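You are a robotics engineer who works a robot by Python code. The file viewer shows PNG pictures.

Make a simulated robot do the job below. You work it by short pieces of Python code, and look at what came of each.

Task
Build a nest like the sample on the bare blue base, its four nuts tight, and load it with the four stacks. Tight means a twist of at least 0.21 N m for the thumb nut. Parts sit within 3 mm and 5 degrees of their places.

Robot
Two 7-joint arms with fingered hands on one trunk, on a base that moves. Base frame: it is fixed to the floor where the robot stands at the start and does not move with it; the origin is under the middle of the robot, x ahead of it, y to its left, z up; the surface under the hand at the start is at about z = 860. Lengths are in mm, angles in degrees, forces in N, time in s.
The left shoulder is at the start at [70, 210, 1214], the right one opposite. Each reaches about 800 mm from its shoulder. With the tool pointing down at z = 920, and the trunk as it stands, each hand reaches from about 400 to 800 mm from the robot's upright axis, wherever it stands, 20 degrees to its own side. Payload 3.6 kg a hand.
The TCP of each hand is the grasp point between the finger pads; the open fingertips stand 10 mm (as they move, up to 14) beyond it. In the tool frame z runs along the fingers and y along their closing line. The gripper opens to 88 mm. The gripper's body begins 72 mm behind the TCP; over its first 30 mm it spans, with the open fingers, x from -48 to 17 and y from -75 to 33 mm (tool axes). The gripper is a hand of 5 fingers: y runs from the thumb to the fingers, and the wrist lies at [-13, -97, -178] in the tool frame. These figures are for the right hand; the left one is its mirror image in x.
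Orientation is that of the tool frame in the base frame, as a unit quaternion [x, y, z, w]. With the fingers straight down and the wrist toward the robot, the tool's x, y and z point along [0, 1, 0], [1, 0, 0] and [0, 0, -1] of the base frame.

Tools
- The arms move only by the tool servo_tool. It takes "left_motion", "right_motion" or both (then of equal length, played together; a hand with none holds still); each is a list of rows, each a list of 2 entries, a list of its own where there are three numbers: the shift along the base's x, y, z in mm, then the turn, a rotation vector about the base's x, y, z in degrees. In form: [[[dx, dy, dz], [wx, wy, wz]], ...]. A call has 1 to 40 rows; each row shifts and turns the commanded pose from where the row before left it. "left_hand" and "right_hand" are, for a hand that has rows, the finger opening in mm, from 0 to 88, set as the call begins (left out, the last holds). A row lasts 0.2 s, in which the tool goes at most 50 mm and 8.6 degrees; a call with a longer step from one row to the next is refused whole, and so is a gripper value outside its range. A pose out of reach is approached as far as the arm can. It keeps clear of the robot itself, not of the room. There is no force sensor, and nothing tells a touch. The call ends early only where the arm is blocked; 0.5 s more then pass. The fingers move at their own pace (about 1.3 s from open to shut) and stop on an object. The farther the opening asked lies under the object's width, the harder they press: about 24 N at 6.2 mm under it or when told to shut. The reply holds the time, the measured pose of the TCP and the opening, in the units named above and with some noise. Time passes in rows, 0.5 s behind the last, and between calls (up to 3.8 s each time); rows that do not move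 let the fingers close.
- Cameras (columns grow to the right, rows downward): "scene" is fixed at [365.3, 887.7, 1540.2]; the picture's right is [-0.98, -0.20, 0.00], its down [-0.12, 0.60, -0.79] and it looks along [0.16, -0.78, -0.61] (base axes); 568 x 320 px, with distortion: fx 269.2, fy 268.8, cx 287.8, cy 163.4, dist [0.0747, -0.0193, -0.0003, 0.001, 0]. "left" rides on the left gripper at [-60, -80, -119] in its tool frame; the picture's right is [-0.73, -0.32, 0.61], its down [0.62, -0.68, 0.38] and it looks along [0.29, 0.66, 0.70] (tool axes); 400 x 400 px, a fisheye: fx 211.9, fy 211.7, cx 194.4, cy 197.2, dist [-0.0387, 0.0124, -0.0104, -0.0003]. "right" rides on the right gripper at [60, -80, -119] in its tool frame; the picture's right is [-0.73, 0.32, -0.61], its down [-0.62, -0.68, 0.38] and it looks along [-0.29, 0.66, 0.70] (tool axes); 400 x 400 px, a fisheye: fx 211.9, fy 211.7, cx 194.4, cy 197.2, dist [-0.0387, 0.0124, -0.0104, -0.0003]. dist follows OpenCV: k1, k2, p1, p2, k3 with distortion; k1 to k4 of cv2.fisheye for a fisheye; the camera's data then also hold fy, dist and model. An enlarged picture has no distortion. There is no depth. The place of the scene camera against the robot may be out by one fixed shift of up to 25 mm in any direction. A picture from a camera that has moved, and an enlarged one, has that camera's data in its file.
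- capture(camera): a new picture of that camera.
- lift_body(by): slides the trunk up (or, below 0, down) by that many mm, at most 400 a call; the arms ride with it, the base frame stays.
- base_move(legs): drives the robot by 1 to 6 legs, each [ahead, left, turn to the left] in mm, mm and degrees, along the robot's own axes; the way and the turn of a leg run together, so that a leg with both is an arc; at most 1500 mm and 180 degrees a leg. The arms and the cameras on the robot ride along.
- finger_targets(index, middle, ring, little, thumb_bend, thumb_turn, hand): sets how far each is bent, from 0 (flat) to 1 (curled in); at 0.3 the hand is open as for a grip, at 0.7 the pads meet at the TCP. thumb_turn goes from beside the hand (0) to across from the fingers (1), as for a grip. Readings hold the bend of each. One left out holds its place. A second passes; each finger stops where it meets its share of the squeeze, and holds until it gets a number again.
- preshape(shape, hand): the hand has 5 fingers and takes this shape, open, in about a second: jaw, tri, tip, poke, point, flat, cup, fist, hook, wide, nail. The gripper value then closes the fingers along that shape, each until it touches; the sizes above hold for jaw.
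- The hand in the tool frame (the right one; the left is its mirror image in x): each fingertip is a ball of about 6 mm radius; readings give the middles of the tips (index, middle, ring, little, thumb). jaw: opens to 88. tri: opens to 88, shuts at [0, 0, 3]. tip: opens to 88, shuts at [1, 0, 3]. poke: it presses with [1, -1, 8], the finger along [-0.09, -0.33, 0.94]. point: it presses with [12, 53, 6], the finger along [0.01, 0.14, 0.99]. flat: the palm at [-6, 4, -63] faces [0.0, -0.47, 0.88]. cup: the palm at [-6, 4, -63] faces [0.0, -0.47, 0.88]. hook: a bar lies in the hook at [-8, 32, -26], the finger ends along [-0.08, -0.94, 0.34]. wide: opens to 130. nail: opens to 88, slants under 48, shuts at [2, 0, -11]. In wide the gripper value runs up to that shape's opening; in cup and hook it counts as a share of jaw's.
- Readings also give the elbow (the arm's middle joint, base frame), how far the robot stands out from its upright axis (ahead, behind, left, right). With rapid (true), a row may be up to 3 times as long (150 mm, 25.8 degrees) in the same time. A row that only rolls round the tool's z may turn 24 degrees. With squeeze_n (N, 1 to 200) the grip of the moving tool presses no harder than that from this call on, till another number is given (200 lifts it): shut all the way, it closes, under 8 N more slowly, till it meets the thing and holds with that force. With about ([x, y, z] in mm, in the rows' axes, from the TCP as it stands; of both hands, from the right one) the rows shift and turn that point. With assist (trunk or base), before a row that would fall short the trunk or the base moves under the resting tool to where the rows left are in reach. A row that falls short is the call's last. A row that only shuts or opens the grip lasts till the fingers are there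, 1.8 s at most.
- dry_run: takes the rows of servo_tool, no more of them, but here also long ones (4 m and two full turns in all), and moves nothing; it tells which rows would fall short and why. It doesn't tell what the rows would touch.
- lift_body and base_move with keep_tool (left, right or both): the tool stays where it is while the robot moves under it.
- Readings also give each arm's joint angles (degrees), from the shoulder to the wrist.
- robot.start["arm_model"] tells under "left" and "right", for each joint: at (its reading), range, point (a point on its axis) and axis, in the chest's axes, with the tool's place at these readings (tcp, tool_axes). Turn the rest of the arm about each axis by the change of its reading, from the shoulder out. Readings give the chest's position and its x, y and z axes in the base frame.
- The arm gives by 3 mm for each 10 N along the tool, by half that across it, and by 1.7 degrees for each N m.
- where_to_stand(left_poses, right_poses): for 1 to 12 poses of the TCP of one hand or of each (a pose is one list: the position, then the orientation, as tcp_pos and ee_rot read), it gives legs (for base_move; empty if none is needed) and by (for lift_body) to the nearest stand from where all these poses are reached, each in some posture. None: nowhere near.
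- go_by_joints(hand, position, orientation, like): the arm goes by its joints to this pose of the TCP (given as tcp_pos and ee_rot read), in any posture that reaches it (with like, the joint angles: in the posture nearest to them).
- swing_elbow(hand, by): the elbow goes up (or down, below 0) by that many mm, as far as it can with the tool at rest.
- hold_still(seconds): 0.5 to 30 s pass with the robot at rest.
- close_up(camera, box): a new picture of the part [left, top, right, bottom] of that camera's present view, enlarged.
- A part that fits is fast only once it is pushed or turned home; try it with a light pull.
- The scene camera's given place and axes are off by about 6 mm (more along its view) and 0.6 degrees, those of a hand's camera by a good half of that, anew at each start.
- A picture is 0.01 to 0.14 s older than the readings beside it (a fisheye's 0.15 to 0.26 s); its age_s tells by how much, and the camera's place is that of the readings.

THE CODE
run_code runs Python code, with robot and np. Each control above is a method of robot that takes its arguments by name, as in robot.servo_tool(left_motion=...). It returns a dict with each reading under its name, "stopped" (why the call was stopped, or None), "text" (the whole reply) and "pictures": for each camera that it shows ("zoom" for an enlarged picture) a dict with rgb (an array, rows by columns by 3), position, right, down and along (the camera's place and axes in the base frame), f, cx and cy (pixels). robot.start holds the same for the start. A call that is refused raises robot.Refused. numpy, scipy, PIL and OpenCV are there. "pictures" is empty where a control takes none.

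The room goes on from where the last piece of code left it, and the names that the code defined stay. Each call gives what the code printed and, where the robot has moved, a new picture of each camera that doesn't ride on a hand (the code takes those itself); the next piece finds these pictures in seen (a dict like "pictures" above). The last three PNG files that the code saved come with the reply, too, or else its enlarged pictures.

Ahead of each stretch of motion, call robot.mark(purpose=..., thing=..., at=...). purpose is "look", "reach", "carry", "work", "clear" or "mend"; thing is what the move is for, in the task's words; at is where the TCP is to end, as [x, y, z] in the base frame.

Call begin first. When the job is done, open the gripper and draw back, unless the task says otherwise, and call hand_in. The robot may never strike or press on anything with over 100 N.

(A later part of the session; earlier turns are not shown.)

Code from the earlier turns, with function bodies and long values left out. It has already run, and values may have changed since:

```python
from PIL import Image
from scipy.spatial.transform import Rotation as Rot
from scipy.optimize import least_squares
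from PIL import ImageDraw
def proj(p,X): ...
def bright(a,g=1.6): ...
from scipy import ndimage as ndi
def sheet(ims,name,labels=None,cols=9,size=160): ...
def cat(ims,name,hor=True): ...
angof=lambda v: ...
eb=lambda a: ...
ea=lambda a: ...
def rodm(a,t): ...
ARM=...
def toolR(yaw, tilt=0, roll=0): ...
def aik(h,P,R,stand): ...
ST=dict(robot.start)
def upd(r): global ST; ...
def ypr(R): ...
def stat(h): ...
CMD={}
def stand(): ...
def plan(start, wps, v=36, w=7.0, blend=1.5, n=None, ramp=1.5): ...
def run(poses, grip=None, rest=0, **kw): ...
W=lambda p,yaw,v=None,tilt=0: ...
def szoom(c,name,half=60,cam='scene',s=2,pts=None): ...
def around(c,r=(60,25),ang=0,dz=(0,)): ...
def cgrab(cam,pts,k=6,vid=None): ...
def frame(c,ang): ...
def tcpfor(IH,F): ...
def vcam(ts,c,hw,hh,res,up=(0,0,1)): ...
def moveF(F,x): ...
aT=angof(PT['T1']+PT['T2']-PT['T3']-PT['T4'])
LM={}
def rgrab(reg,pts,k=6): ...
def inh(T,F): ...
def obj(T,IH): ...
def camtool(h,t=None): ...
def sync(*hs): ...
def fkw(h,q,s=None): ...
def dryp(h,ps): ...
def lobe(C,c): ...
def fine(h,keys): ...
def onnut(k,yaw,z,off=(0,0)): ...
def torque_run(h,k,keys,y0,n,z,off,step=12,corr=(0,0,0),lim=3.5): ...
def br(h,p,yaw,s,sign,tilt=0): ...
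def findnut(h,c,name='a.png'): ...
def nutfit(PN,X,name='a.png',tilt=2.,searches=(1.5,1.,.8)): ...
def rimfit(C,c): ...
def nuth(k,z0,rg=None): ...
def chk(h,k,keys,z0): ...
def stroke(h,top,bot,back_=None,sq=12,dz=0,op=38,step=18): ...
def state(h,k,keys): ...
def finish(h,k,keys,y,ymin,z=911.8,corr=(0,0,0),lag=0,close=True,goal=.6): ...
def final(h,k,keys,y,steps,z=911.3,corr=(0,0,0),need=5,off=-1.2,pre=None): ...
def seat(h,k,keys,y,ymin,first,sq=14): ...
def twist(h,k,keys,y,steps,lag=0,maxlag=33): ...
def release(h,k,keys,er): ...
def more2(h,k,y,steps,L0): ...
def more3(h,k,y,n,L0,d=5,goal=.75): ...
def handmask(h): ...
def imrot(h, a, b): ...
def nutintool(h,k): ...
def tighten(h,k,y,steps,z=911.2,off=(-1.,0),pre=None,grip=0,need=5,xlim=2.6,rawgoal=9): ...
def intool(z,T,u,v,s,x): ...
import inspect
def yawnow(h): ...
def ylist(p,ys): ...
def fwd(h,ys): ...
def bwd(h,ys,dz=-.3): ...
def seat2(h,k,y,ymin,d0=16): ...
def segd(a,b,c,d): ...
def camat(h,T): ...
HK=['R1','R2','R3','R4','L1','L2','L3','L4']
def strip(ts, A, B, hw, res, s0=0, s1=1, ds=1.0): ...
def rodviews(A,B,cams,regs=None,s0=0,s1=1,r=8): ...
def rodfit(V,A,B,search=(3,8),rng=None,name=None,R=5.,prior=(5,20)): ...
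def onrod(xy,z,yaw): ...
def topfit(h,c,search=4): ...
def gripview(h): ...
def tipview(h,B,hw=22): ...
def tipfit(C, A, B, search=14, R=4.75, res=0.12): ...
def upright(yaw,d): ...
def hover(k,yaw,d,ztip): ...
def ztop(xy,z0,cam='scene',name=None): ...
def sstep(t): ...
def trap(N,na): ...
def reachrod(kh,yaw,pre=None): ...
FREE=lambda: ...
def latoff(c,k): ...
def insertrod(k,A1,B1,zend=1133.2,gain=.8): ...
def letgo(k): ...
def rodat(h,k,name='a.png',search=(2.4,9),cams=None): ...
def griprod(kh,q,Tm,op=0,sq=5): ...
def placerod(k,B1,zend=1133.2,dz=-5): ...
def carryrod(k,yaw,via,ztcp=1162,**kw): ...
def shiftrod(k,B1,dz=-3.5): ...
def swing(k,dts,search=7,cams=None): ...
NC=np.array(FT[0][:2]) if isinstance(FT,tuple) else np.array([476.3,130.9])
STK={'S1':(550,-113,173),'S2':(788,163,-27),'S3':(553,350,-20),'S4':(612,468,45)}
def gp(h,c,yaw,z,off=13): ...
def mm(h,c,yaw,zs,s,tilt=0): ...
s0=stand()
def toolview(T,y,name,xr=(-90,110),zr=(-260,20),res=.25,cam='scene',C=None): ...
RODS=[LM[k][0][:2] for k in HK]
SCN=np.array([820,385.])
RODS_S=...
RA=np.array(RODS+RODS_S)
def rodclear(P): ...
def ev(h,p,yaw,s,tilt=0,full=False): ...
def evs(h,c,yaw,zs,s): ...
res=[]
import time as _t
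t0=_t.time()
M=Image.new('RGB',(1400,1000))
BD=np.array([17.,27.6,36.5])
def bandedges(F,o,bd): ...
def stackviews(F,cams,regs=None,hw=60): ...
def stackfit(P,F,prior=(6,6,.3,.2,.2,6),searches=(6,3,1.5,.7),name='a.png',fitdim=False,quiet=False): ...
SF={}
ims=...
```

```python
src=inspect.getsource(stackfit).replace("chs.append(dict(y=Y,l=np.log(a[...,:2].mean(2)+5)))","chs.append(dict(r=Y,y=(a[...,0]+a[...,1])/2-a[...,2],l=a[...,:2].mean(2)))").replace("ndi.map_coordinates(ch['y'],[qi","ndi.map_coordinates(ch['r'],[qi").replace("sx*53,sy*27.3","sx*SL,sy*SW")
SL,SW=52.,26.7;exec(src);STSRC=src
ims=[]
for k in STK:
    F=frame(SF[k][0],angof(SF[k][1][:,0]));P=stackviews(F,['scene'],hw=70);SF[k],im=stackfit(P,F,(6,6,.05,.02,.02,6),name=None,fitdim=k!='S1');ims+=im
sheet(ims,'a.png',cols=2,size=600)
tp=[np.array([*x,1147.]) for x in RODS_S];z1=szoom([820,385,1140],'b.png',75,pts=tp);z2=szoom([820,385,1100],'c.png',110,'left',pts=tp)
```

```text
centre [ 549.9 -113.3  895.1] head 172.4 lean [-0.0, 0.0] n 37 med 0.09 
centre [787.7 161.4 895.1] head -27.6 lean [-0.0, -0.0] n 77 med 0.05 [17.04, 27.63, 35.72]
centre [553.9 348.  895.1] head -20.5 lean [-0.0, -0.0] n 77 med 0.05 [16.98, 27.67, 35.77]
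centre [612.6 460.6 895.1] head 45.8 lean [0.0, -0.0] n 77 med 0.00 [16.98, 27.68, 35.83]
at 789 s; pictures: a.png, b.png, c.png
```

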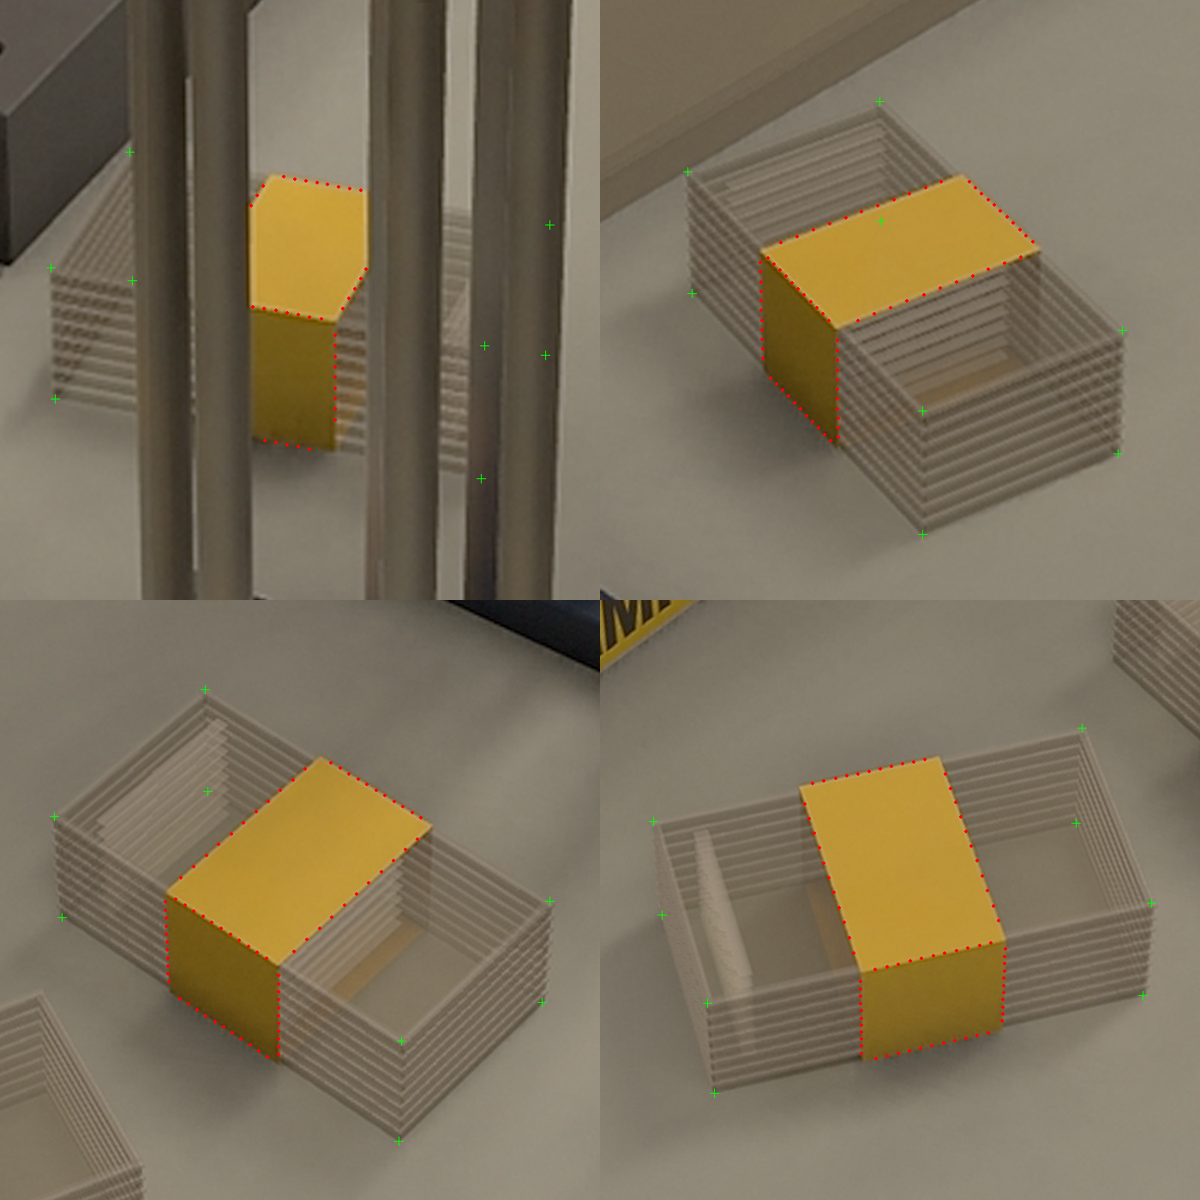

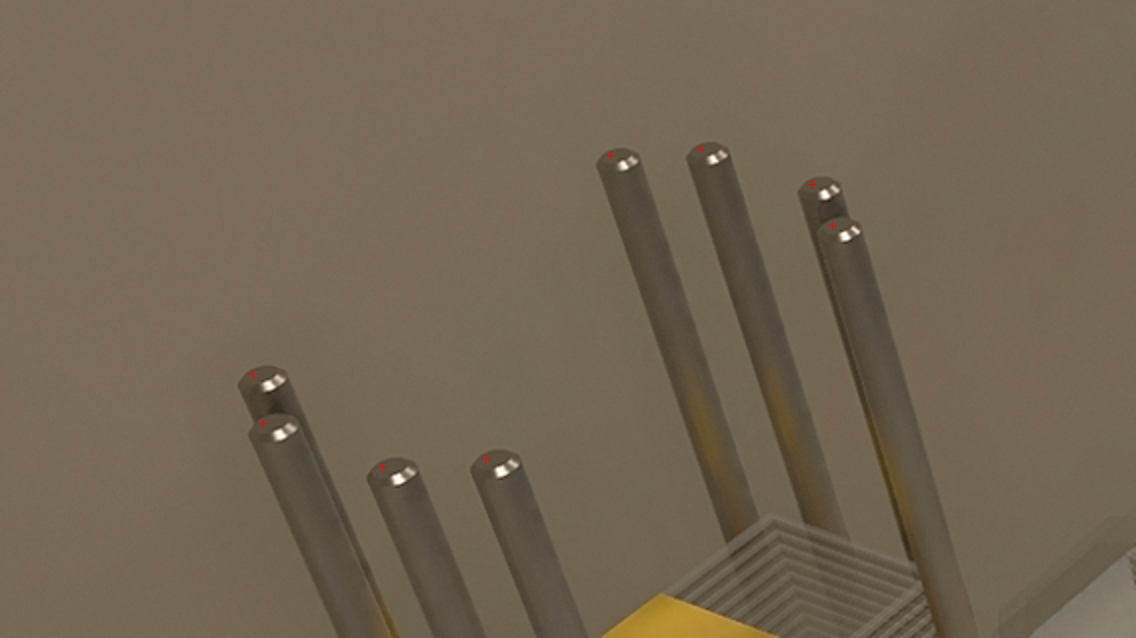

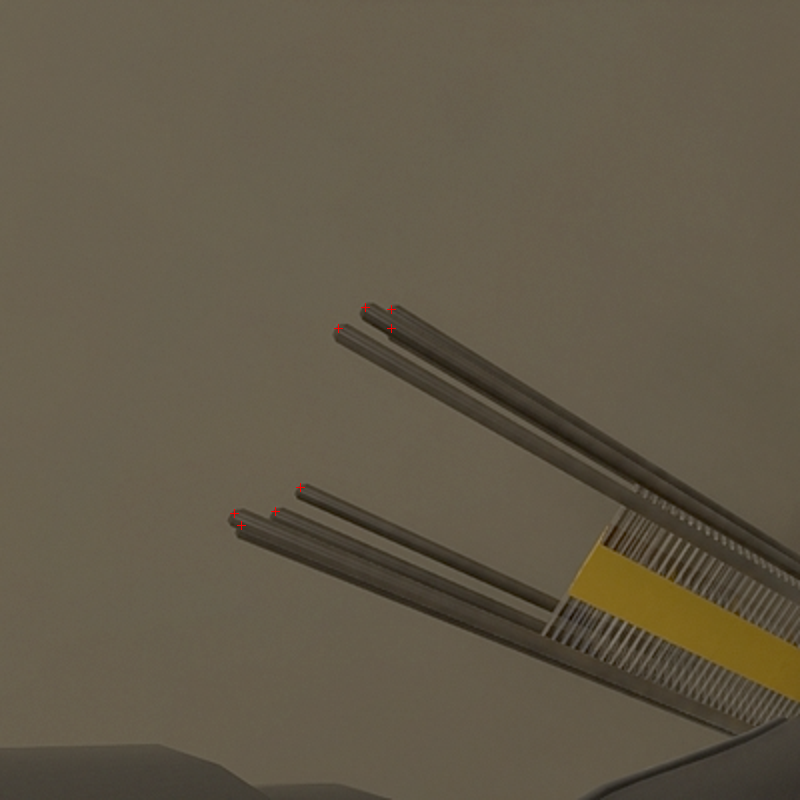

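```python
BD=np.array([17.,27.65,35.9]);ZS=894.6
for k in SF: SF[k]=frame([*SF[k][0][:2],ZS],angof(SF[k][1][:,0]))
RODS_S=[x+[-1.5,0] for x in RODS_S];RA=np.array(RODS+RODS_S)
def armclear(h,q,s):
    P,R,ps=fkw(h,q,s);Wr=P+R@ARM[h]['wt'];Rz=rodm(np.array([0,0,1.]),np.radians(s[2]));S=Rz@ARM[h]['S']+[s[0],s[1],s[3]];E=ps[3]
    ha=R@np.array([0,.604,.797]);f=(Wr-E)/np.linalg.norm(Wr-E);a6=np.cross(f,ha);a6/=np.linalg.norm(a6);t=np.linspace(0,1,12)[:,None]
    sg=1 if h=='right' else -1
    return dict(wrist=rodclear(Wr+np.array([-15,0,15])[:,None]*a6).min()-40,fore=rodclear(Wr+t*(E-Wr)).min()-42,upper=rodclear(S+t*(E-S)).min()-62,cam=rodclear((P+R@np.array([[60*sg,-80,-119],[66*sg,-92,-133]]).T.T.T.reshape(3,2).T@np.eye(3) if 0 else np.array([P+R@np.array(v) for v in([60*sg,-80,-119.],[66*sg,-92,-133.])]))).min()-18)
yS2=angof(SF['S2'][1][:,0])-90;pS2=gp('left',SF['S2'][0],yS2,879,12);print(pS2,yS2)
for z in(1309,1250):
  for da in(130,160,190):
    for db in(-30,20,70):
        c=np.array(s0[:2])+da*ea(-13.8)[:2]+db*eb(-13.8)[:2];s=(c[0],c[1],-13.8,z);m,q,E,cl=ev('left',pS2,yS2,s,full=True)
        if q is None: print(z,da,db,'none');continue
        print(z,da,db,round(m),q.round(0),E.round(0),{k:int(v) for k,v in armclear('left',q,s).items()})
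```

```text
[777. 167. 879.] -117.61163834598811
1309 130 -30 none
1309 130 20 8 [  67.   30. -100.   34.  135.  -73. -115.] [ 580.  300. 1194.] {'wrist': 20, 'fore': 25, 'upper': 55, 'cam': 36}
1309 130 70 15 [  69.   29. -104.   42.  136.  -66. -109.] [ 596.  341. 1200.] {'wrist': 20, 'fore': 15, 'upper': 92, 'cam': 36}
1309 160 -30 13 [  73.   38. -119.   44.  151.  -68. -122.] [ 594.  287. 1221.] {'wrist': 19, 'fore': 26, 'upper': 54, 'cam': 36}
1309 160 20 19 [  73.   38. -114.   52.  144.  -62. -113.] [ 607.  333. 1222.] {'wrist': 20, 'fore': 16, 'upper': 81, 'cam': 36}
1309 160 70 10 [ 55.  36. -74.  57. 108. -70. -97.] [ 594.  379. 1163.] {'wrist': 21, 'fore': 5, 'upper': 96, 'cam': 36}
1309 190 -30 18 [  73.   46. -114.   58.  143.  -63. -117.] [ 608.  318. 1229.] {'wrist': 20, 'fore': 20, 'upper': 67, 'cam': 36}
1309 190 20 12 [  56.   46.  -81.   64.  115.  -68. -100.] [ 598.  369. 1182.] {'wrist': 21, 'fore': 8, 'upper': 75, 'cam': 36}
1309 190 70 6 [ 44.  40. -59.  69.  97. -74. -91.] [ 595.  397. 1139.] {'wrist': 22, 'fore': 1, 'upper': 93, 'cam': 36}
1250 130 -30 7 [  80.   36. -122.   41.  153.  -74. -119.] [ 576.  284. 1192.] {'wrist': 20, 'fore': 27, 'upper': 20, 'cam': 36}
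1250 130 20 13 [  82.   36. -122.   50.  151.  -67. -112.] [ 591.  328. 1200.] {'wrist': 20, 'fore': 19, 'upper': 55, 'cam': 36}
1250 130 70 12 [  84.   32. -124.   56.  152.  -61. -108.] [ 609.  360. 1208.] {'wrist': 20, 'fore': 9, 'upper': 87, 'cam': 36}
1250 160 -30 14 [  84.   44. -123.   57.  150.  -67. -115.] [ 593.  315. 1209.] {'wrist': 20, 'fore': 22, 'upper': 35, 'cam': 36}
1250 160 20 13 [  84.   42. -122.   64.  147.  -61. -109.] [ 609.  355. 1212.] {'wrist': 20, 'fore': 10, 'upper': 61, 'cam': 36}
1250 160 70 5 [ 56.  41. -67.  68. 104. -76. -88.] [ 592.  401. 1119.] {'wrist': 23, 'fore': 0, 'upper': 80, 'cam': 36}
1250 190 -30 19 [  86.   51. -123.   68.  145.  -62. -112.] [ 606.  338. 1218.] {'wrist': 20, 'fore': 15, 'upper': 37, 'cam': 36}
1250 190 20 8 [ 57.  51. -73.  74. 111. -73. -92.] [ 592.  391. 1139.] {'wrist': 22, 'fore': 3, 'upper': 47, 'cam': 36}
1250 190 70 1 [ 46.  44. -56.  78.  97. -78. -83.] [ 597.  415. 1098.] {'wrist': 23, 'fore': -3, 'upper': 72, 'cam': 36}
at 789 s; pictures: none, as the robot has not moved
```

```python
def graspT(h,F,z,off=12):
    y=angof(F[1][:,0])-90;y=(y+180)%360-180;return (gp(h,F[0],y,z,off),toolR(y))
sync('left');CMD['right']=camtool('right');p0,R0=CMD['right']
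T=graspT('right',SF['S1'],926)
wr=[(p0+[0,0,40],R0,18),(np.array([520,-20,1165.]),toolR(90)),(T[0]+[0,-5,90],T[1]),(T[0],T[1],25)]
pr=plan(CMD['right'],wr,v=42,blend=2);pl=plan(CMD['left'],[W([400,390,1000],-65)],n=len(pr)-3,blend=3);pl=[CMD['left']]*3+pl
print(len(pr),dryp('right',pr+[graspT('right',SF['S1'],880)]),dryp('left',pl))
robot.mark(purpose='reach',thing='stack',at=[float(x) for x in graspT('right',SF['S1'],880)[0]])
run({'right':pr[:4],'left':pl[:4]},rest=0);print(ST['right_tcp_pos'])
run({'right':pr[4:],'left':pl[4:]},{'right':76,'left':76},rest=2);stat('right');stat('left');print(ST['right_fingertips'])
Tm=camtool('right');P=stackviews(SF['S1'],['right'],hw=70);F,_=stackfit(P,SF['S1'],(4,4,3,.1,.1,3));IH=inh(Tm,F);print('in tool',IH[0],angof(F[1][:,0])-ypr(Tm[1])[0])
sheet([ztop(LM[k][0],1147) for k in HK],'b.png',HK,cols=8,size=180)
```

```text
15 every row is in reach every row is in reach
[506.7, 45.4, 1170.4]
right t 794.1 tcp [ 538.2 -111.9  925.7] ypr [82.2  0.  -0.1] cmd [ 538.  -111.7  926. ] [82.4 -0.   0. ] gap 76.1 q [66.1, 29.7, -89.4, 76.2, 105.9, -52.2, -63.2] elb [291.6, -347.5, 1191.3]
left t 794.1 tcp [ 401.6  389.5 1000.9] ypr [-65.3  -0.1   0. ] cmd [ 400.  390. 1000.] [-65.  -0.   0.] gap 78.7 q [-13.2, 126.4, -55.9, 123.8, 40.2, 27.6, 21.2] elb [287.2, 486.4, 1461.8]
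[[6.4, 43.9, 2.9], [-7.1, 44.1, 3.6], [-20.6, -6.4, -45.8], [-31.1, -7.4, -52.0], [0.3, -45.4, 4.0]]
centre [ 549.7 -111.7  895.2] head 172.4 lean [-0.01, -0.02] n 53 med 0.04 
in tool [-12.3   0.6  31.1] 90.0768175534131
at 794 s; pictures: scene, a.png, b.png
```

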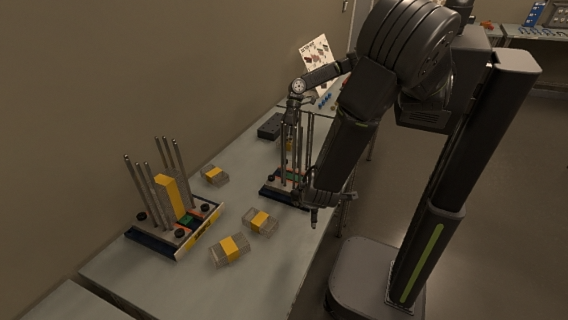

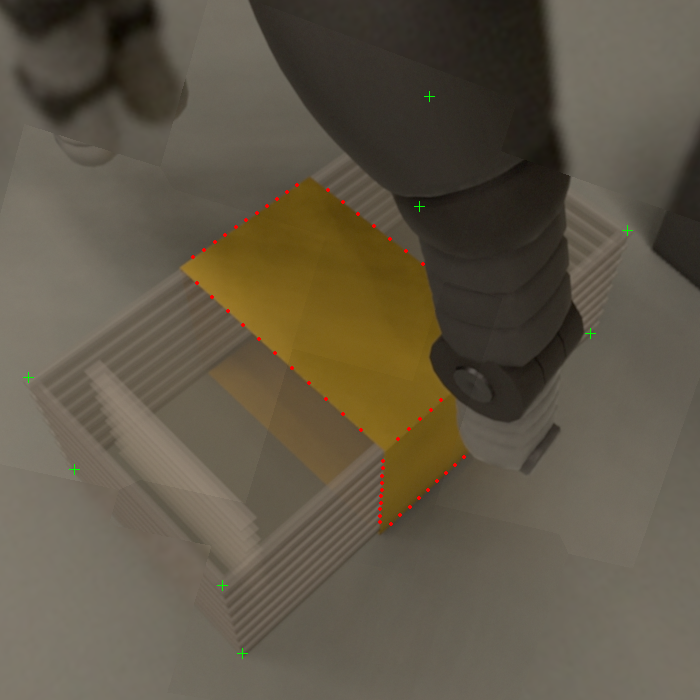

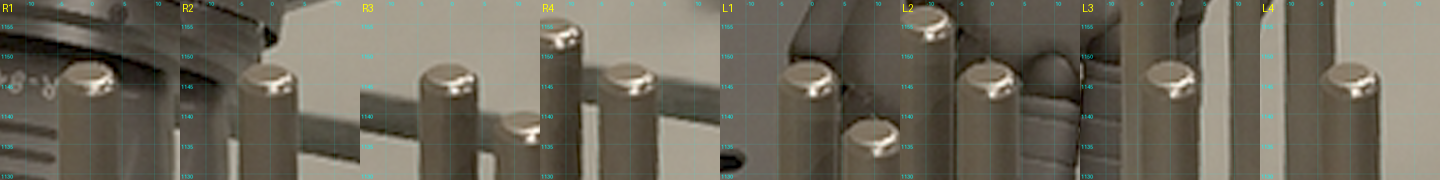

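```python
def gripstack(h,IH,sq=14,zin=15.):
    p0,R=CMD[h];want=np.array([-12. if h=='right' else 12.,0,-zin]);d=R@(IH[0]-want);dy=np.degrees(np.arctan2(-(IH[1][1,0]),IH[1][0,0]));R2=rodm(np.array([0,0,1.]),np.radians(dy))@R
    print('corr',d,round(dy,2));run({h:plan(CMD[h],[(p0+d*[1,1,.25],R2,16),(p0+d,R2,16)])},rest=0);run({h:[CMD[h]]},{h:0},rest=1,squeeze_n=sq)
    print('gap',ST[h+'_finger_gap'],[ST[h+'_fingertips'][i] for i in(0,1,4)])
def stackin(h,IH,cams=None,name='a.png',prior=(3,3,3,3,3,3),searches=(4,2,1,.6)):
    Tm=camtool(h);F=obj(Tm,IH);P=stackviews(F,cams or [h],hw=70);F,_=stackfit(P,F,prior,searches,name=name);I=inh(Tm,F)
    print('in tool',I[0],'turn (tool xyz)',np.round(np.degrees(Rot.from_matrix(I[1]@np.diag([1,-1,-1.])).as_rotvec()),2).tolist());return I,F
print(IH[1].round(3));gripstack('right',IH)
IH0=(np.array([-12,0,-15.]),np.diag([1,-1,-1.]));IR,F=stackin('right',IH0)
```

```text
[[ 1. -0. -0.]
 [-0. -1.  0.]
 [-0. -0. -1.]]
corr [  0.4   0.5 -46.1] 0.08
gap 50.0 [[6.8, 30.7, 4.5], [-7.5, 30.6, 3.2], [-0.2, -32.8, 3.2]]
centre [ 549.8 -113.6  896. ] head 172.2 lean [0.03, 0.41] n 28 med 0.01 
in tool [-10.4  -1.4 -15.3] turn (tool xyz) [0.46, 0.29, 0.16]
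at 797 s; pictures: scene, a.png
```

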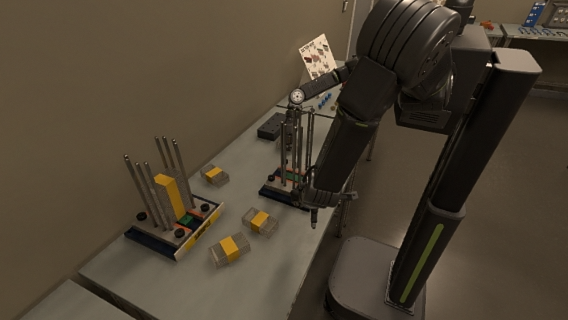

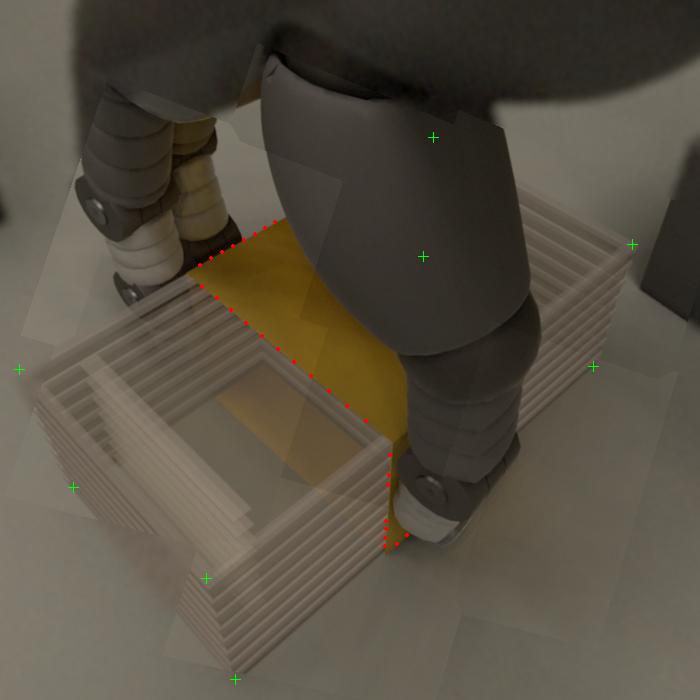

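```python
h='right';p0,R0=CMD[h];wps=[(p0+[0,0,45],R0,18),W([455,-235,1060],15)]
ps=plan(CMD[h],wps,v=40,blend=2);print(dryp(h,ps))
robot.mark(purpose='carry',thing='stack',at=[455,-235,1060])
run({h:ps},rest=0);stat(h);IR,F=stackin('right',IR)
robot.mark(purpose='reach',thing='far stack',at=[777,167,880])
r=upd(robot.base_move(legs=[[160,0,0]]));print(r['stopped'],r['robot x, y, heading'],stand());sync();stat('left');stat('right')
```

```text
every row is in reach
right t 800.9 tcp [ 456.2 -236.2 1060.4] ypr [14.7  0.3 -0.2] cmd [ 455. -235. 1060.] [15. -0.  0.] gap 49.1 q [75.3, 67.7, -88.0, 127.1, 55.1, -53.4, 40.1] elb [140.6, -460.8, 1278.9]
centre [ 456.2 -247.8 1074.8] head 104.6 lean [1.44, 0.67] n 25 med 0.05 
in tool [-11.   -1.3 -15. ] turn (tool xyz) [0.91, 1.65, 0.07]
None [212.0, 17.9, -13.7] (211.4, 18.9, np.float64(-13.733299894359643), 1309.7)
left t 802.6 tcp [ 557.   350.7 1001.8] ypr [-65.2   0.2   0.3] cmd [ 557.2  350.5 1002.2] [-65.2  -0.    0.4] gap 78.7 q [-13.3, 125.7, -55.9, 123.6, 40.2, 27.3, 20.9] elb [442.4, 447.9, 1458.1]
right t 802.6 tcp [ 612.5 -275.5 1061.3] ypr [14.9  0.4 -0.4] cmd [ 612.6 -274.7 1060.6] [14.9  0.4 -0.3] gap 49.1 q [75.2, 67.9, -88.0, 127.3, 55.0, -53.5, 40.2] elb [299.8, -495.5, 1272.3]
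at 803 s; pictures: scene, a.png
```

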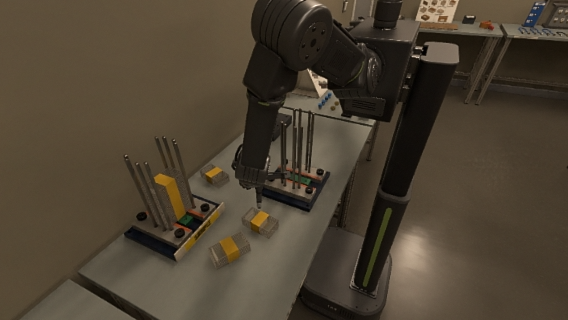

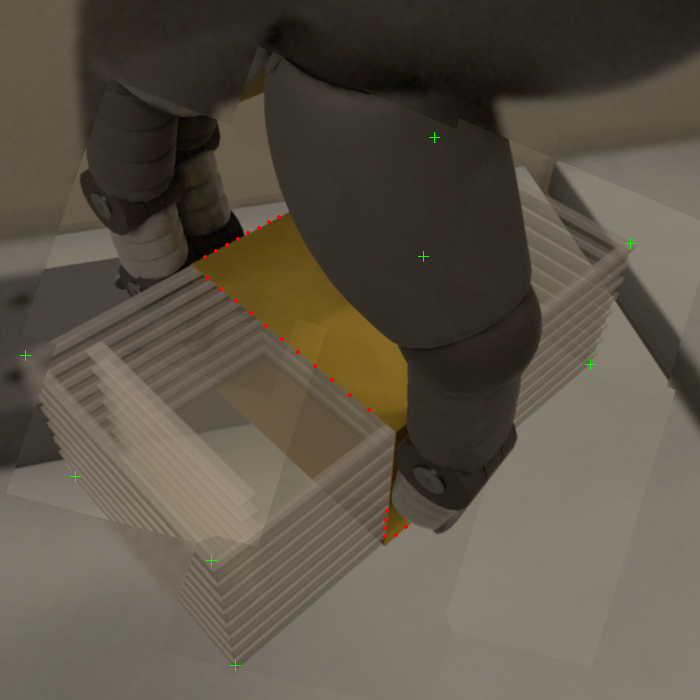

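```python
h='left';s=stand();rg=fine('left',FREE());print(rg['n'],rg['t'],rg['tool'][0],CMD[h][0])
T2=graspT(h,SF['S2'],880)
def postures(h,T,s,thr=0,step=2):
    q,mg,E=aik(h,T[0],T[1],s)
    for i in np.nonzero(mg>thr)[0][::step]: print('  ',i//90,i%90*4,q[i].round(0),int(mg[i]),E[i].round(0),{k:int(v) for k,v in armclear(h,q[i],s).items()})
print('final');postures(h,T2,s,-3,3)
Tp=(T2[0]+[-70,-15,90],toolR(-110));print('pre');postures(h,Tp,s,0,4)
wps=[Tp,(T2[0]+[-6,-12,50],T2[1]),T2];print(dryp(h,plan(CMD[h],wps)))
```

```text
4 [ 3.2 -1.1  0.3] [ 559.9  349.6 1002.1] [ 557.2  350.5 1002.2]
final
   2 0 [ 53.  39. -68.  50. -72.  77.  74.] 3 [ 572.  325. 1166.] {'wrist': 20, 'fore': 21, 'upper': 48, 'cam': 36}
   2 12 [ 59.  40. -83.  50. -61.  73.  72.] 8 [ 582.  327. 1184.] {'wrist': 20, 'fore': 20, 'upper': 57, 'cam': 36}
   2 24 [ 66.  40. -98.  50. -49.  68.  69.] 12 [ 591.  325. 1203.] {'wrist': 20, 'fore': 20, 'upper': 64, 'cam': 36}
   2 36 [  72.   39. -113.   50.  -37.   65.   64.] 16 [ 600.  318. 1220.] {'wrist': 20, 'fore': 21, 'upper': 70, 'cam': 36}
   2 48 [  77.   37. -127.   50.  -24.   62.   59.] 18 [ 609.  308. 1236.] {'wrist': 19, 'fore': 23, 'upper': 74, 'cam': 36}
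   2 60 [  82.   33. -140.   50.  -10.   61.   54.] 6 [ 617.  294. 1249.] {'wrist': 19, 'fore': 25, 'upper': 77, 'cam': 36}
   2 136 [ 84.   4. 148.  50.  71.  77.  25.] 0 [ 627.  171. 1252.] {'wrist': 20, 'fore': 30, 'upper': 57, 'cam': 36}
   2 148 [ 81.  -0. 137.  50.  82.  82.  24.] 0 [ 622.  156. 1239.] {'wrist': 20, 'fore': 30, 'upper': 46, 'cam': 36}
   2 352 [ 49.  38. -58.  50. -80.  81.  75.] 0 [ 567.  322. 1153.] {'wrist': 20, 'fore': 23, 'upper': 41, 'cam': 36}
   3 4 [  55.   40.  -73.   50.  111.  -76. -107.] 5 [ 575.  326. 1172.] {'wrist': 20, 'fore': 21, 'upper': 51, 'cam': 36}
   3 16 [  61.   41.  -88.   50.  123.  -71. -109.] 9 [ 585.  327. 1190.] {'wrist': 20, 'fore': 20, 'upper': 59, 'cam': 36}
   3 28 [  68.   40. -103.   50.  135.  -67. -113.] 13 [ 594.  323. 1209.] {'wrist': 20, 'fore': 20, 'upper': 66, 'cam': 36}
   3 40 [  74.   38. -118.   50.  148.  -64. -117.] 16 [ 603.  315. 1226.] {'wrist': 20, 'fore': 21, 'upper': 71, 'cam': 36}
   3 52 [  79.   36. -132.   50.  161.  -62. -122.] 3 [ 612.  303. 1241.] {'wrist': 19, 'fore': 24, 'upper': 75, 'cam': 36}
   3 140 [  83.    3.  144.   50. -105.  -78. -155.] 2 [ 626.  166. 1248.] {'wrist': 20, 'fore': 30, 'upper': 53, 'cam': 36}
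   3 152 [  79.   -1.  133.   50.  -94.  -84. -156.] -2 [ 620.  151. 1235.] {'wrist': 20, 'fore': 30, 'upper': 43, 'cam': 36}
   3 356 [  51.   38.  -63.   50.  104.  -79. -106.] 1 [ 570.  324. 1159.] {'wrist': 20, 'fore': 22, 'upper': 45, 'cam': 36}
pre
   0 64 [-66. 145.  12.  92.  10.  40.  51.] 0 [ 604.  317. 1388.] {'wrist': 46, 'fore': 53, 'upper': 131, 'cam': 107}
   2 12 [ 74.  61. -99.  92. -59.  57.  98.] 24 [ 548.  416. 1260.] {'wrist': 43, 'fore': 48, 'upper': 114, 'cam': 107}
   2 28 [  95.   57. -127.   92.  -42.   47.   89.] 19 [ 567.  400. 1308.] {'wrist': 43, 'fore': 48, 'upper': 122, 'cam': 107}
   2 128 [106.  -8. 147.  92.  79.  73.  12.] 0 [ 613.  111. 1372.] {'wrist': 52, 'fore': 53, 'upper': 120, 'cam': 107}
   2 344 [ 38.  55. -47.  92. -81.  76. 106.] 4 [ 515.  409. 1171.] {'wrist': 43, 'fore': 49, 'upper': 90, 'cam': 107}
   3 0 [ 57.  61. -75.  92. 111. -65. -78.] 16 [ 533.  419. 1221.] {'wrist': 43, 'fore': 48, 'upper': 105, 'cam': 107}
   3 16 [  80.   61. -106.   92.  125.  -54.  -84.] 26 [ 553.  414. 1272.] {'wrist': 43, 'fore': 48, 'upper': 117, 'cam': 107}
   3 32 [  98.   55. -133.   92.  142.  -46.  -95.] 13 [ 572.  394. 1319.] {'wrist': 43, 'fore': 49, 'upper': 124, 'cam': 107}
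   3 132 [ 104.  -10.  144.   92.  -99.  -76. -168.] 3 [ 611.  100. 1364.] {'wrist': 52, 'fore': 53, 'upper': 118, 'cam': 107}
   3 348 [ 42.  57. -53.  92. 102. -73. -75.] 7 [ 519.  413. 1184.] {'wrist': 43, 'fore': 49, 'upper': 94, 'cam': 107}
every row is in reach
at 803 s; pictures: scene, 4132_zoom.png, 4133_zoom.png, 4134_zoom.png
```

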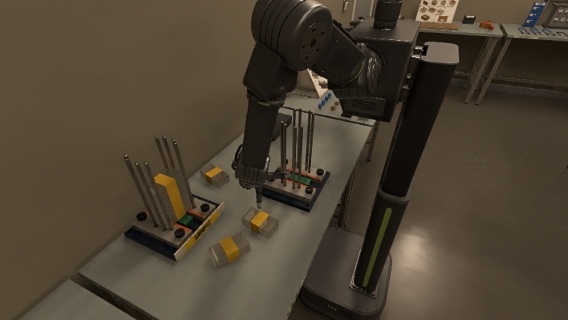

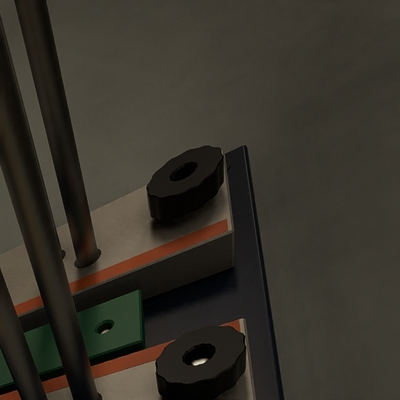

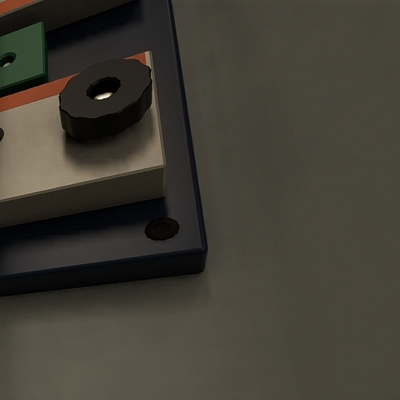

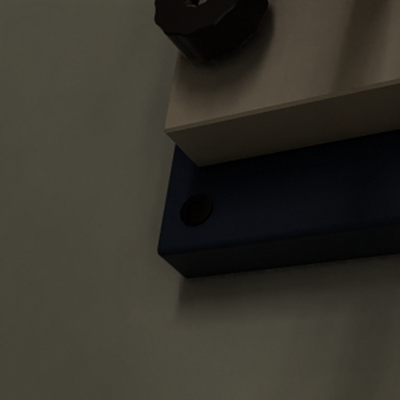

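```python
CMD[h]=(CMD[h][0]+[2,-.7,0],CMD[h][1])
Tp=(T2[0]+[-22,-20,60],toolR(-115));wps=[W([660,215,985],-92),Tp];ps=plan(CMD[h],wps,v=30,w=6);print(len(ps),dryp(h,ps+plan(Tp,[(T2[0]+[0,0,46],T2[1]),T2])))
run({h:ps},rest=2);stat(h);print(armclear(h,np.array(ST['left_joint angles']),stand()))
Tm=camtool(h);P=stackviews(SF['S2'],['left'],hw=70);F,_=stackfit(P,SF['S2'],(4,4,3,.1,.1,3));IH=inh(Tm,F);print('in tool',IH[0],angof(F[1][:,0])-ypr(Tm[1])[0],'map shift',F[0]-SF['S2'][0]);szoom([800,260,1050],'b.png',150)
```

```text
12 every row is in reach
left t 807.6 tcp [756.5 149.7 939.6] ypr [-115.1   -0.1   -0.2] cmd [755. 147. 940.] [-115.   -0.    0.] gap 78.2 q [63.0, 51.1, -83.1, 73.6, -63.2, 68.3, 88.4] elb [571.8, 374.8, 1215.2]
{'wrist': np.float64(36.372060909510566), 'fore': np.float64(28.258515384684884), 'upper': np.float64(87.91126838287693), 'cam': np.float64(65.8987019701175)}
centre [786.9 160.8 894.7] head -27.6 lean [0.0, -0.02] n 62 med 0.05 
in tool [ 23.4 -25.8  44.3] 87.34215893957797 map shift [-0.7 -0.6  0.1]
at 808 s; pictures: scene, a.png, b.png
```

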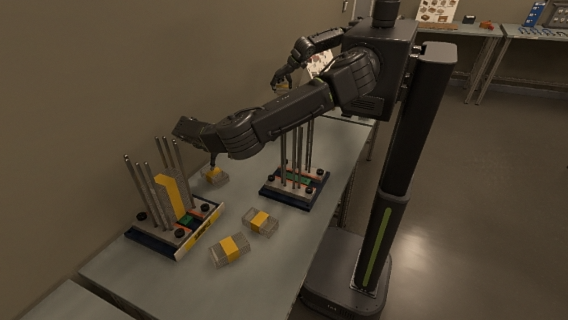

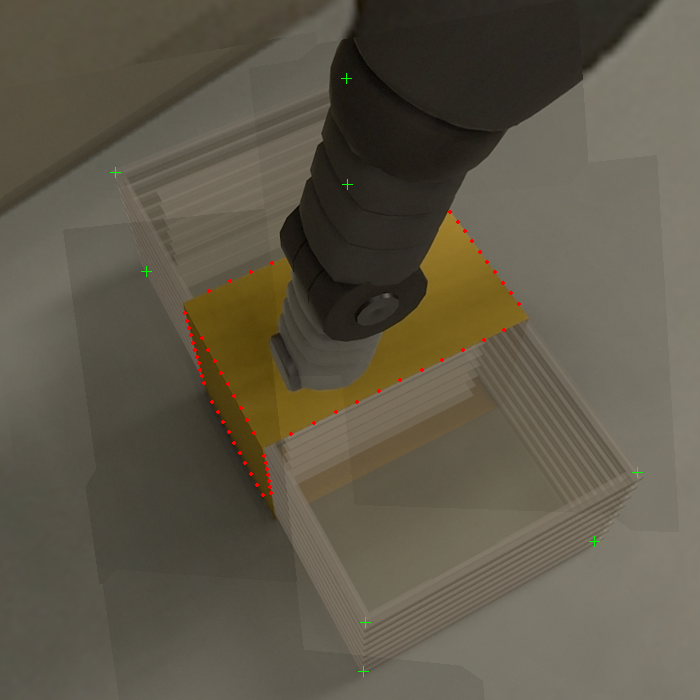

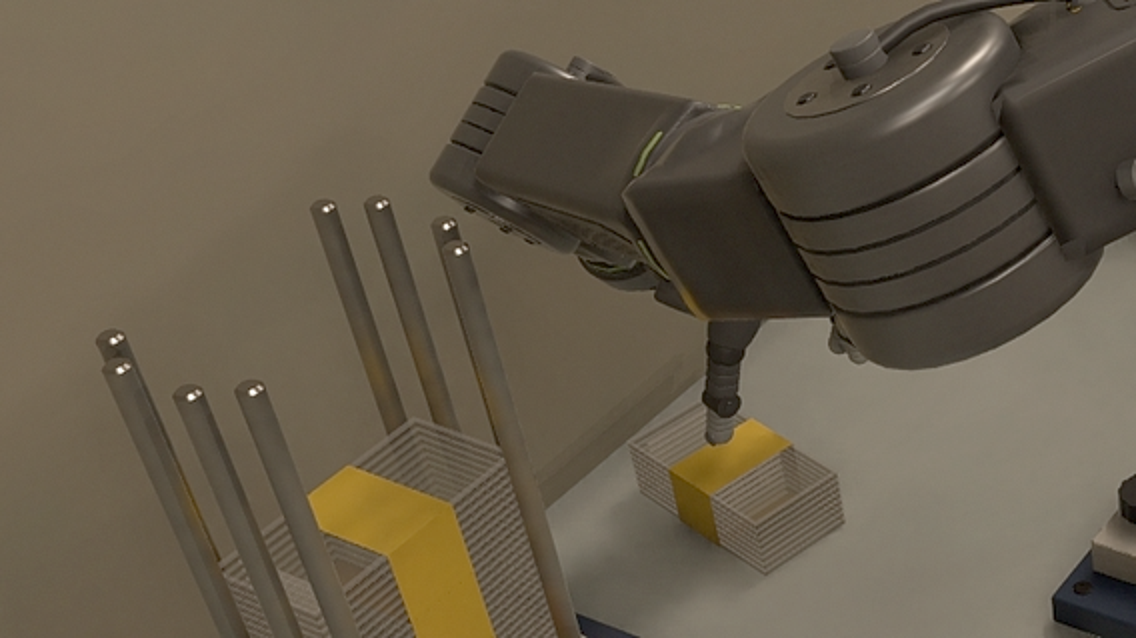

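```python
def gripstack(h,IH,sq=14,zin=15.,zsafe=34):
    p0,R=CMD[h];dy=np.degrees(np.arctan2(-(IH[1][1,0]),IH[1][0,0]));R2=rodm(np.array([0,0,1.]),np.radians(dy))@R
    want=np.array([-12. if h=='right' else 12.,0,-zin]);p=p0+R@IH[0]-R2@want;ps=plan(CMD[h],[(p+[0,0,min(zsafe+4,p0[2]-p[2]-5)],R2,16),(p,R2,14)],blend=1.2)
    t=dryp(h,ps);assert 'every' in t,t
    print('move',p-p0,round(dy,2));run({h:ps},rest=0);run({h:[CMD[h]]},{h:0},rest=1,squeeze_n=sq)
    print('gap',ST[h+'_finger_gap'],[ST[h+'_fingertips'][i] for i in(0,1,4)])
gripstack('left',IH);stat(h);print(armclear(h,np.array(ST['left_joint angles']),stand()))
IL,F=stackin('left',(np.array([12,0,-15.]),np.diag([1,-1,-1.])));szoom([800,260,1020],'b.png',150)
```

```text
move [ 21.4  19.1 -59.3] -2.66
gap 52.3 [[-7.2, 26.0, 4.4], [6.8, 30.0, 3.0], [0.1, -39.9, 1.9]]
left t 812.1 tcp [778.3 166.5 880.4] ypr [-117.5   -0.1   -0.1] cmd [776.5 166.1 880.7] [-117.7   -0.     0. ] gap 52.3 q [59.6, 42.7, -82.8, 54.1, -61.3, 71.9, 73.7] elb [583.2, 336.9, 1182.0]
{'wrist': np.float64(19.67909738548252), 'fore': np.float64(16.349806624178818), 'upper': np.float64(58.8730320554657), 'cam': np.float64(34.6630150755341)}
centre [789.  165.9 895.3] head -27.7 lean [-0.43, 0.34] n 30 med 0.01 
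in tool [ 11.1  -4.8 -15. ] turn (tool xyz) [0.32, -0.32, 0.11]
at 812 s; pictures: scene, a.png, b.png
```

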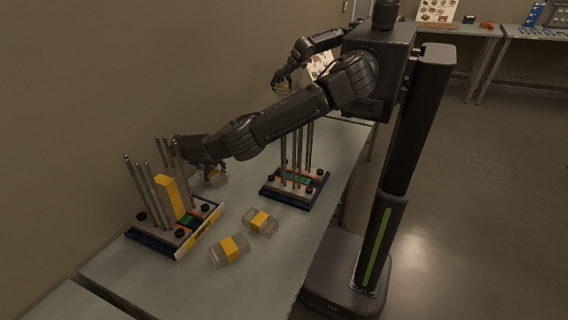

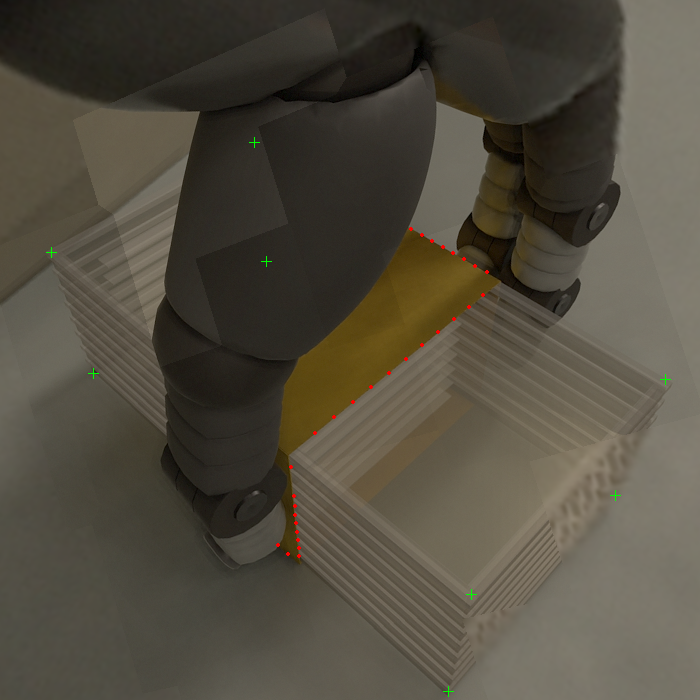

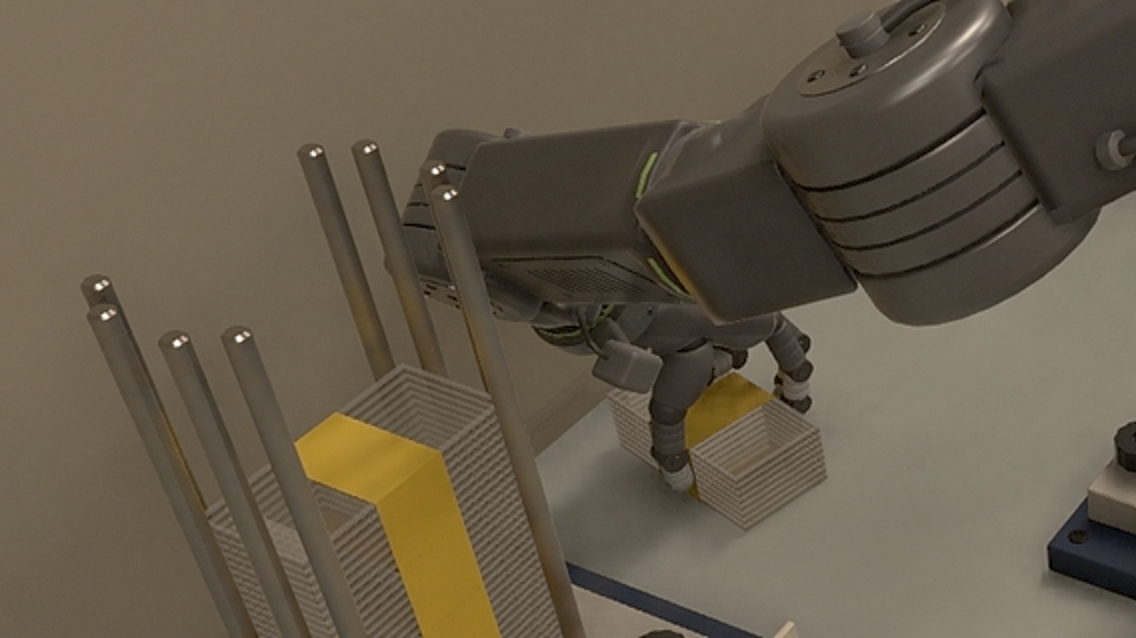

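```python
def nestF(z): return frame([*NC,z],aT+90)
sC=stand()
def standB(back,left,turn=0):
    c=np.array(sC[:2])-back*ea(sC[2])[:2]+left*eb(sC[2])[:2];return (c[0],c[1],sC[2]+turn,sC[3])
for back,left in((210,150),(260,150),(260,100),(300,130),(260,200)):
    s=standB(back,left);print(back,left,'L',[int(ev('left',tcpfor(IL,nestF(z))[0],aT,s)) for z in(933,970,1050,1120,1195)],'R',[int(ev('right',tcpfor(IR,nestF(z))[0],aT,s)) for z in(933,970,1050,1120,1195)],
     'S3',int(ev('left',graspT('left',SF['S3'],880)[0],-110.5,s)),'S4',int(ev('left',graspT('left',SF['S4'],880)[0],-44,s)))
s=standB(260,130)
for hh,I in(('left',IL),('right',IR)):
  for z in(1195,933):
    print(hh,z);postures(hh,tcpfor(I,nestF(z)),s,0,4)
```

```text
210 150 L [9, 14, 15, 18, 21] R [9, 14, 16, 20, 23] S3 32 S4 55
260 150 L [18, 18, 18, 21, 22] R [18, 18, 19, 20, 22] S3 26 S4 55
260 100 L [19, 18, 18, 20, 20] R [18, 18, 18, 20, 21] S3 21 S4 47
300 130 L [22, 21, 22, 22, 22] R [21, 20, 21, 22, 23] S3 17 S4 36
260 200 L [18, 18, 19, 21, 23] R [18, 17, 18, 20, 21] S3 30 S4 55
left 1195
   2 8 [ 111.   27. -103.  115. -112.   78.  -89.] 2 [ 399.  443. 1402.] {'wrist': 173, 'fore': 176, 'upper': 293, 'cam': 136}
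   2 24 [ 125.   23. -118.  115. -105.   65.  -84.] 15 [ 374.  428. 1461.] {'wrist': 174, 'fore': 176, 'upper': 321, 'cam': 136}
   2 40 [ 136.   15. -131.  115.  -99.   52.  -81.] 16 [ 340.  400. 1510.] {'wrist': 173, 'fore': 176, 'upper': 340, 'cam': 136}
   2 56 [ 146.    6. -141.  115.  -92.   38.  -79.] 5 [ 300.  362. 1545.] {'wrist': 173, 'fore': 176, 'upper': 351, 'cam': 136}
   3 12 [ 115.   26. -107.  115.   70.  -75.   93.] 5 [ 393.  441. 1417.] {'wrist': 174, 'fore': 176, 'upper': 301, 'cam': 136}
   3 28 [ 128.   21. -121.  115.   76.  -62.   97.] 19 [ 366.  422. 1474.] {'wrist': 173, 'fore': 176, 'upper': 326, 'cam': 136}
   3 44 [ 139.   13. -134.  115.   83.  -48.  100.] 13 [ 330.  391. 1520.] {'wrist': 173, 'fore': 176, 'upper': 343, 'cam': 136}
   3 60 [ 148.    3. -144.  115.   90.  -35.  101.] 3 [ 289.  351. 1551.] {'wrist': 173, 'fore': 176, 'upper': 353, 'cam': 136}
left 933
   2 0 [  67.   25. -102.  102. -155.   73.  -86.] 7 [ 392.  433. 1185.] {'wrist': 22, 'fore': 22, 'upper': 190, 'cam': 25}
   2 16 [  79.   21. -117.  102. -149.   67.  -75.] 13 [ 411.  409. 1237.] {'wrist': 21, 'fore': 19, 'upper': 176, 'cam': 25}
   2 32 [  90.   14. -131.  102. -144.   60.  -63.] 16 [ 417.  375. 1285.] {'wrist': 19, 'fore': 17, 'upper': 169, 'cam': 25}
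   2 48 [  98.    5. -143.  102. -141.   53.  -51.] 4 [ 411.  332. 1326.] {'wrist': 18, 'fore': 18, 'upper': 169, 'cam': 25}
   2 348 [  57.   26.  -90.  102. -160.   77.  -96.] 3 [ 371.  442. 1147.] {'wrist': 21, 'fore': 24, 'upper': 202, 'cam': 25}
   3 4 [  70.   24. -106.  102.   27.  -72.   97.] 8 [ 398.  428. 1198.] {'wrist': 22, 'fore': 21, 'upper': 186, 'cam': 25}
   3 20 [  82.   19. -121.  102.   32.  -66.  108.] 15 [ 414.  401. 1250.] {'wrist': 20, 'fore': 19, 'upper': 174, 'cam': 25}
   3 36 [  92.   12. -134.  102.   37.  -59.  120.] 13 [ 417.  365. 1296.] {'wrist': 19, 'fore': 17, 'upper': 168, 'cam': 25}
   3 52 [ 100.    3. -145.  102.   39.  -51.  133.] 1 [ 408.  321. 1335.] {'wrist': 18, 'fore': 18, 'upper': 169, 'cam': 25}
   3 336 [ 47.  25. -78. 102.  15. -80.  75.] 0 [ 345.  444. 1111.] {'wrist': 20, 'fore': 26, 'upper': 213, 'cam': 25}
   3 352 [ 60.  26. -94. 102.  22. -76.  88.] 4 [ 379.  440. 1160.] {'wrist': 21, 'fore': 23, 'upper': 198, 'cam': 25}
right 1195
   2 0 [ 128.    5. -119.  105.  -98.   63.  -79.] 17 [ 255.  -74. 1482.] {'wrist': 174, 'fore': 177, 'upper': 338, 'cam': 135}
   2 16 [ 116.   10. -108.  105. -106.   76.  -82.] 5 [ 275. -104. 1433.] {'wrist': 174, 'fore': 177, 'upper': 311, 'cam': 135}
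   2 332 [ 145.   -9. -137.  105.  -81.   41.  -80.] 10 [ 211.    5. 1538.] {'wrist': 174, 'fore': 176, 'upper': 366, 'cam': 135}
   2 348 [ 136.   -0. -127.  105.  -91.   54.  -78.] 19 [ 237.  -44. 1511.] {'wrist': 174, 'fore': 176, 'upper': 353, 'cam': 135}
   3 4 [ 125.    6. -116.  105.   80.  -66.  100.] 14 [ 260.  -82. 1471.] {'wrist': 174, 'fore': 176, 'upper': 332, 'cam': 135}
   3 20 [ 113.   11. -105.  105.   72.  -79.   97.] 1 [ 280. -109. 1420.] {'wrist': 174, 'fore': 177, 'upper': 303, 'cam': 135}
   3 336 [ 143.   -6. -134.  105.   97.  -44.  101.] 12 [ 217.   -8. 1533.] {'wrist': 174, 'fore': 176, 'upper': 363, 'cam': 135}
   3 352 [ 133.    2. -125.  105.   87.  -57.  102.] 22 [ 243.  -54. 1502.] {'wrist': 174, 'fore': 176, 'upper': 348, 'cam': 135}
right 933
   2 0 [  83.    3. -122.   91. -140.   69.  -68.] 12 [ 307.  -78. 1251.] {'wrist': 22, 'fore': 20, 'upper': 165, 'cam': 30}
   2 16 [  73.    8. -109.   91. -148.   75.  -78.] 5 [ 290.  -97. 1205.] {'wrist': 23, 'fore': 22, 'upper': 174, 'cam': 30}
   2 32 [  62.   10.  -96.   91. -157.   81.  -89.] 0 [ 266. -103. 1157.] {'wrist': 24, 'fore': 26, 'upper': 188, 'cam': 30}
   2 336 [  96.   -8. -139.   91. -130.   56.  -54.] 8 [ 318.  -26. 1313.] {'wrist': 21, 'fore': 22, 'upper': 166, 'cam': 31}
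   2 352 [  87.   -0. -128.   91. -137.   65.  -63.] 16 [ 313.  -63. 1274.] {'wrist': 21, 'fore': 20, 'upper': 164, 'cam': 30}
   3 8 [  78.    6. -116.   91.   36.  -72.  107.] 8 [ 299.  -89. 1228.] {'wrist': 22, 'fore': 21, 'upper': 169, 'cam': 30}
   3 24 [  67.    9. -103.   91.   28.  -78.   97.] 2 [ 278. -102. 1181.] {'wrist': 23, 'fore': 24, 'upper': 180, 'cam': 30}
   3 328 [  99.  -12. -144.   91.   53.  -52.  130.] 3 [ 318.   -5. 1329.] {'wrist': 21, 'fore': 24, 'upper': 169, 'cam': 30}
   3 344 [  92.   -4. -133.   91.   47.  -61.  121.] 13 [ 317.  -46. 1294.] {'wrist': 21, 'fore': 21, 'upper': 164, 'cam': 30}
at 812 s; pictures: none, as the robot has not moved
```

```python
h='left';p0,R0=CMD[h];wps=[(p0+[-5,-12,42],R0,16),W([740,150,975],-108),W([690,190,1020],-85)]
ps=plan(CMD[h],wps,v=32,w=6,blend=2);t=dryp(h,ps);print(t);assert 'every' in t
robot.mark(purpose='carry',thing='stack',at=[476,131,920])
run({h:ps},rest=0);stat(h);print(armclear(h,np.array(ST['left_joint angles']),stand()))
r=upd(robot.base_move(legs=[[-270,150,0]]));print(r['stopped'],r['robot x, y, heading'],stand());sync();stat('left');stat('right')
rg=fine('left',FREE());print(rg['n'],rg['t']);IL,F=stackin('left',IL)
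```

```text
every row is in reach
left t 814.9 tcp [ 693.2  190.9 1018.3] ypr [-85.   -0.2  -0.1] cmd [ 690.  190. 1020.] [-85.  -0.   0.] gap 49.1 q [65.5, 78.9, -82.3, 111.1, -71.5, 49.7, 128.2] elb [478.3, 472.3, 1271.6]
{'wrist': np.float64(52.80637485645968), 'fore': np.float64(64.84052627540161), 'upper': np.float64(125.34863060991665), 'cam': np.float64(117.84492354934648)}
None [-14.2, 226.8, -13.7] (-13.0, 226.5, np.float64(-13.556797883491724), 1303.4)
left t 817.7 tcp [ 462.6  400.5 1018.2] ypr [-84.8  -0.2  -0.2] cmd [ 461.   398.7 1017. ] [-84.9  -0.2  -0.1] gap 49.2 q [65.4, 78.9, -82.3, 111.1, -71.4, 49.8, 128.1] elb [249.0, 682.8, 1271.3]
right t 817.7 tcp [ 388.1  -66.5 1059.1] ypr [15.1  0.3 -0.2] cmd [ 387.2  -65.9 1059.4] [15.1  0.2 -0.1] gap 49.5 q [75.8, 67.9, -87.5, 127.4, 56.1, -54.1, 39.8] elb [70.0, -290.9, 1270.5]
4 [-2.1  0.9  0.9]
centre [ 472.6  403.8 1031.4] head 4.8 lean [-2.51, 0.72] n 23 med 0.00 
in tool [ 12.   -4.1 -14.5] turn (tool xyz) [0.53, -2.36, 0.33]
at 818 s; pictures: scene, a.png
```

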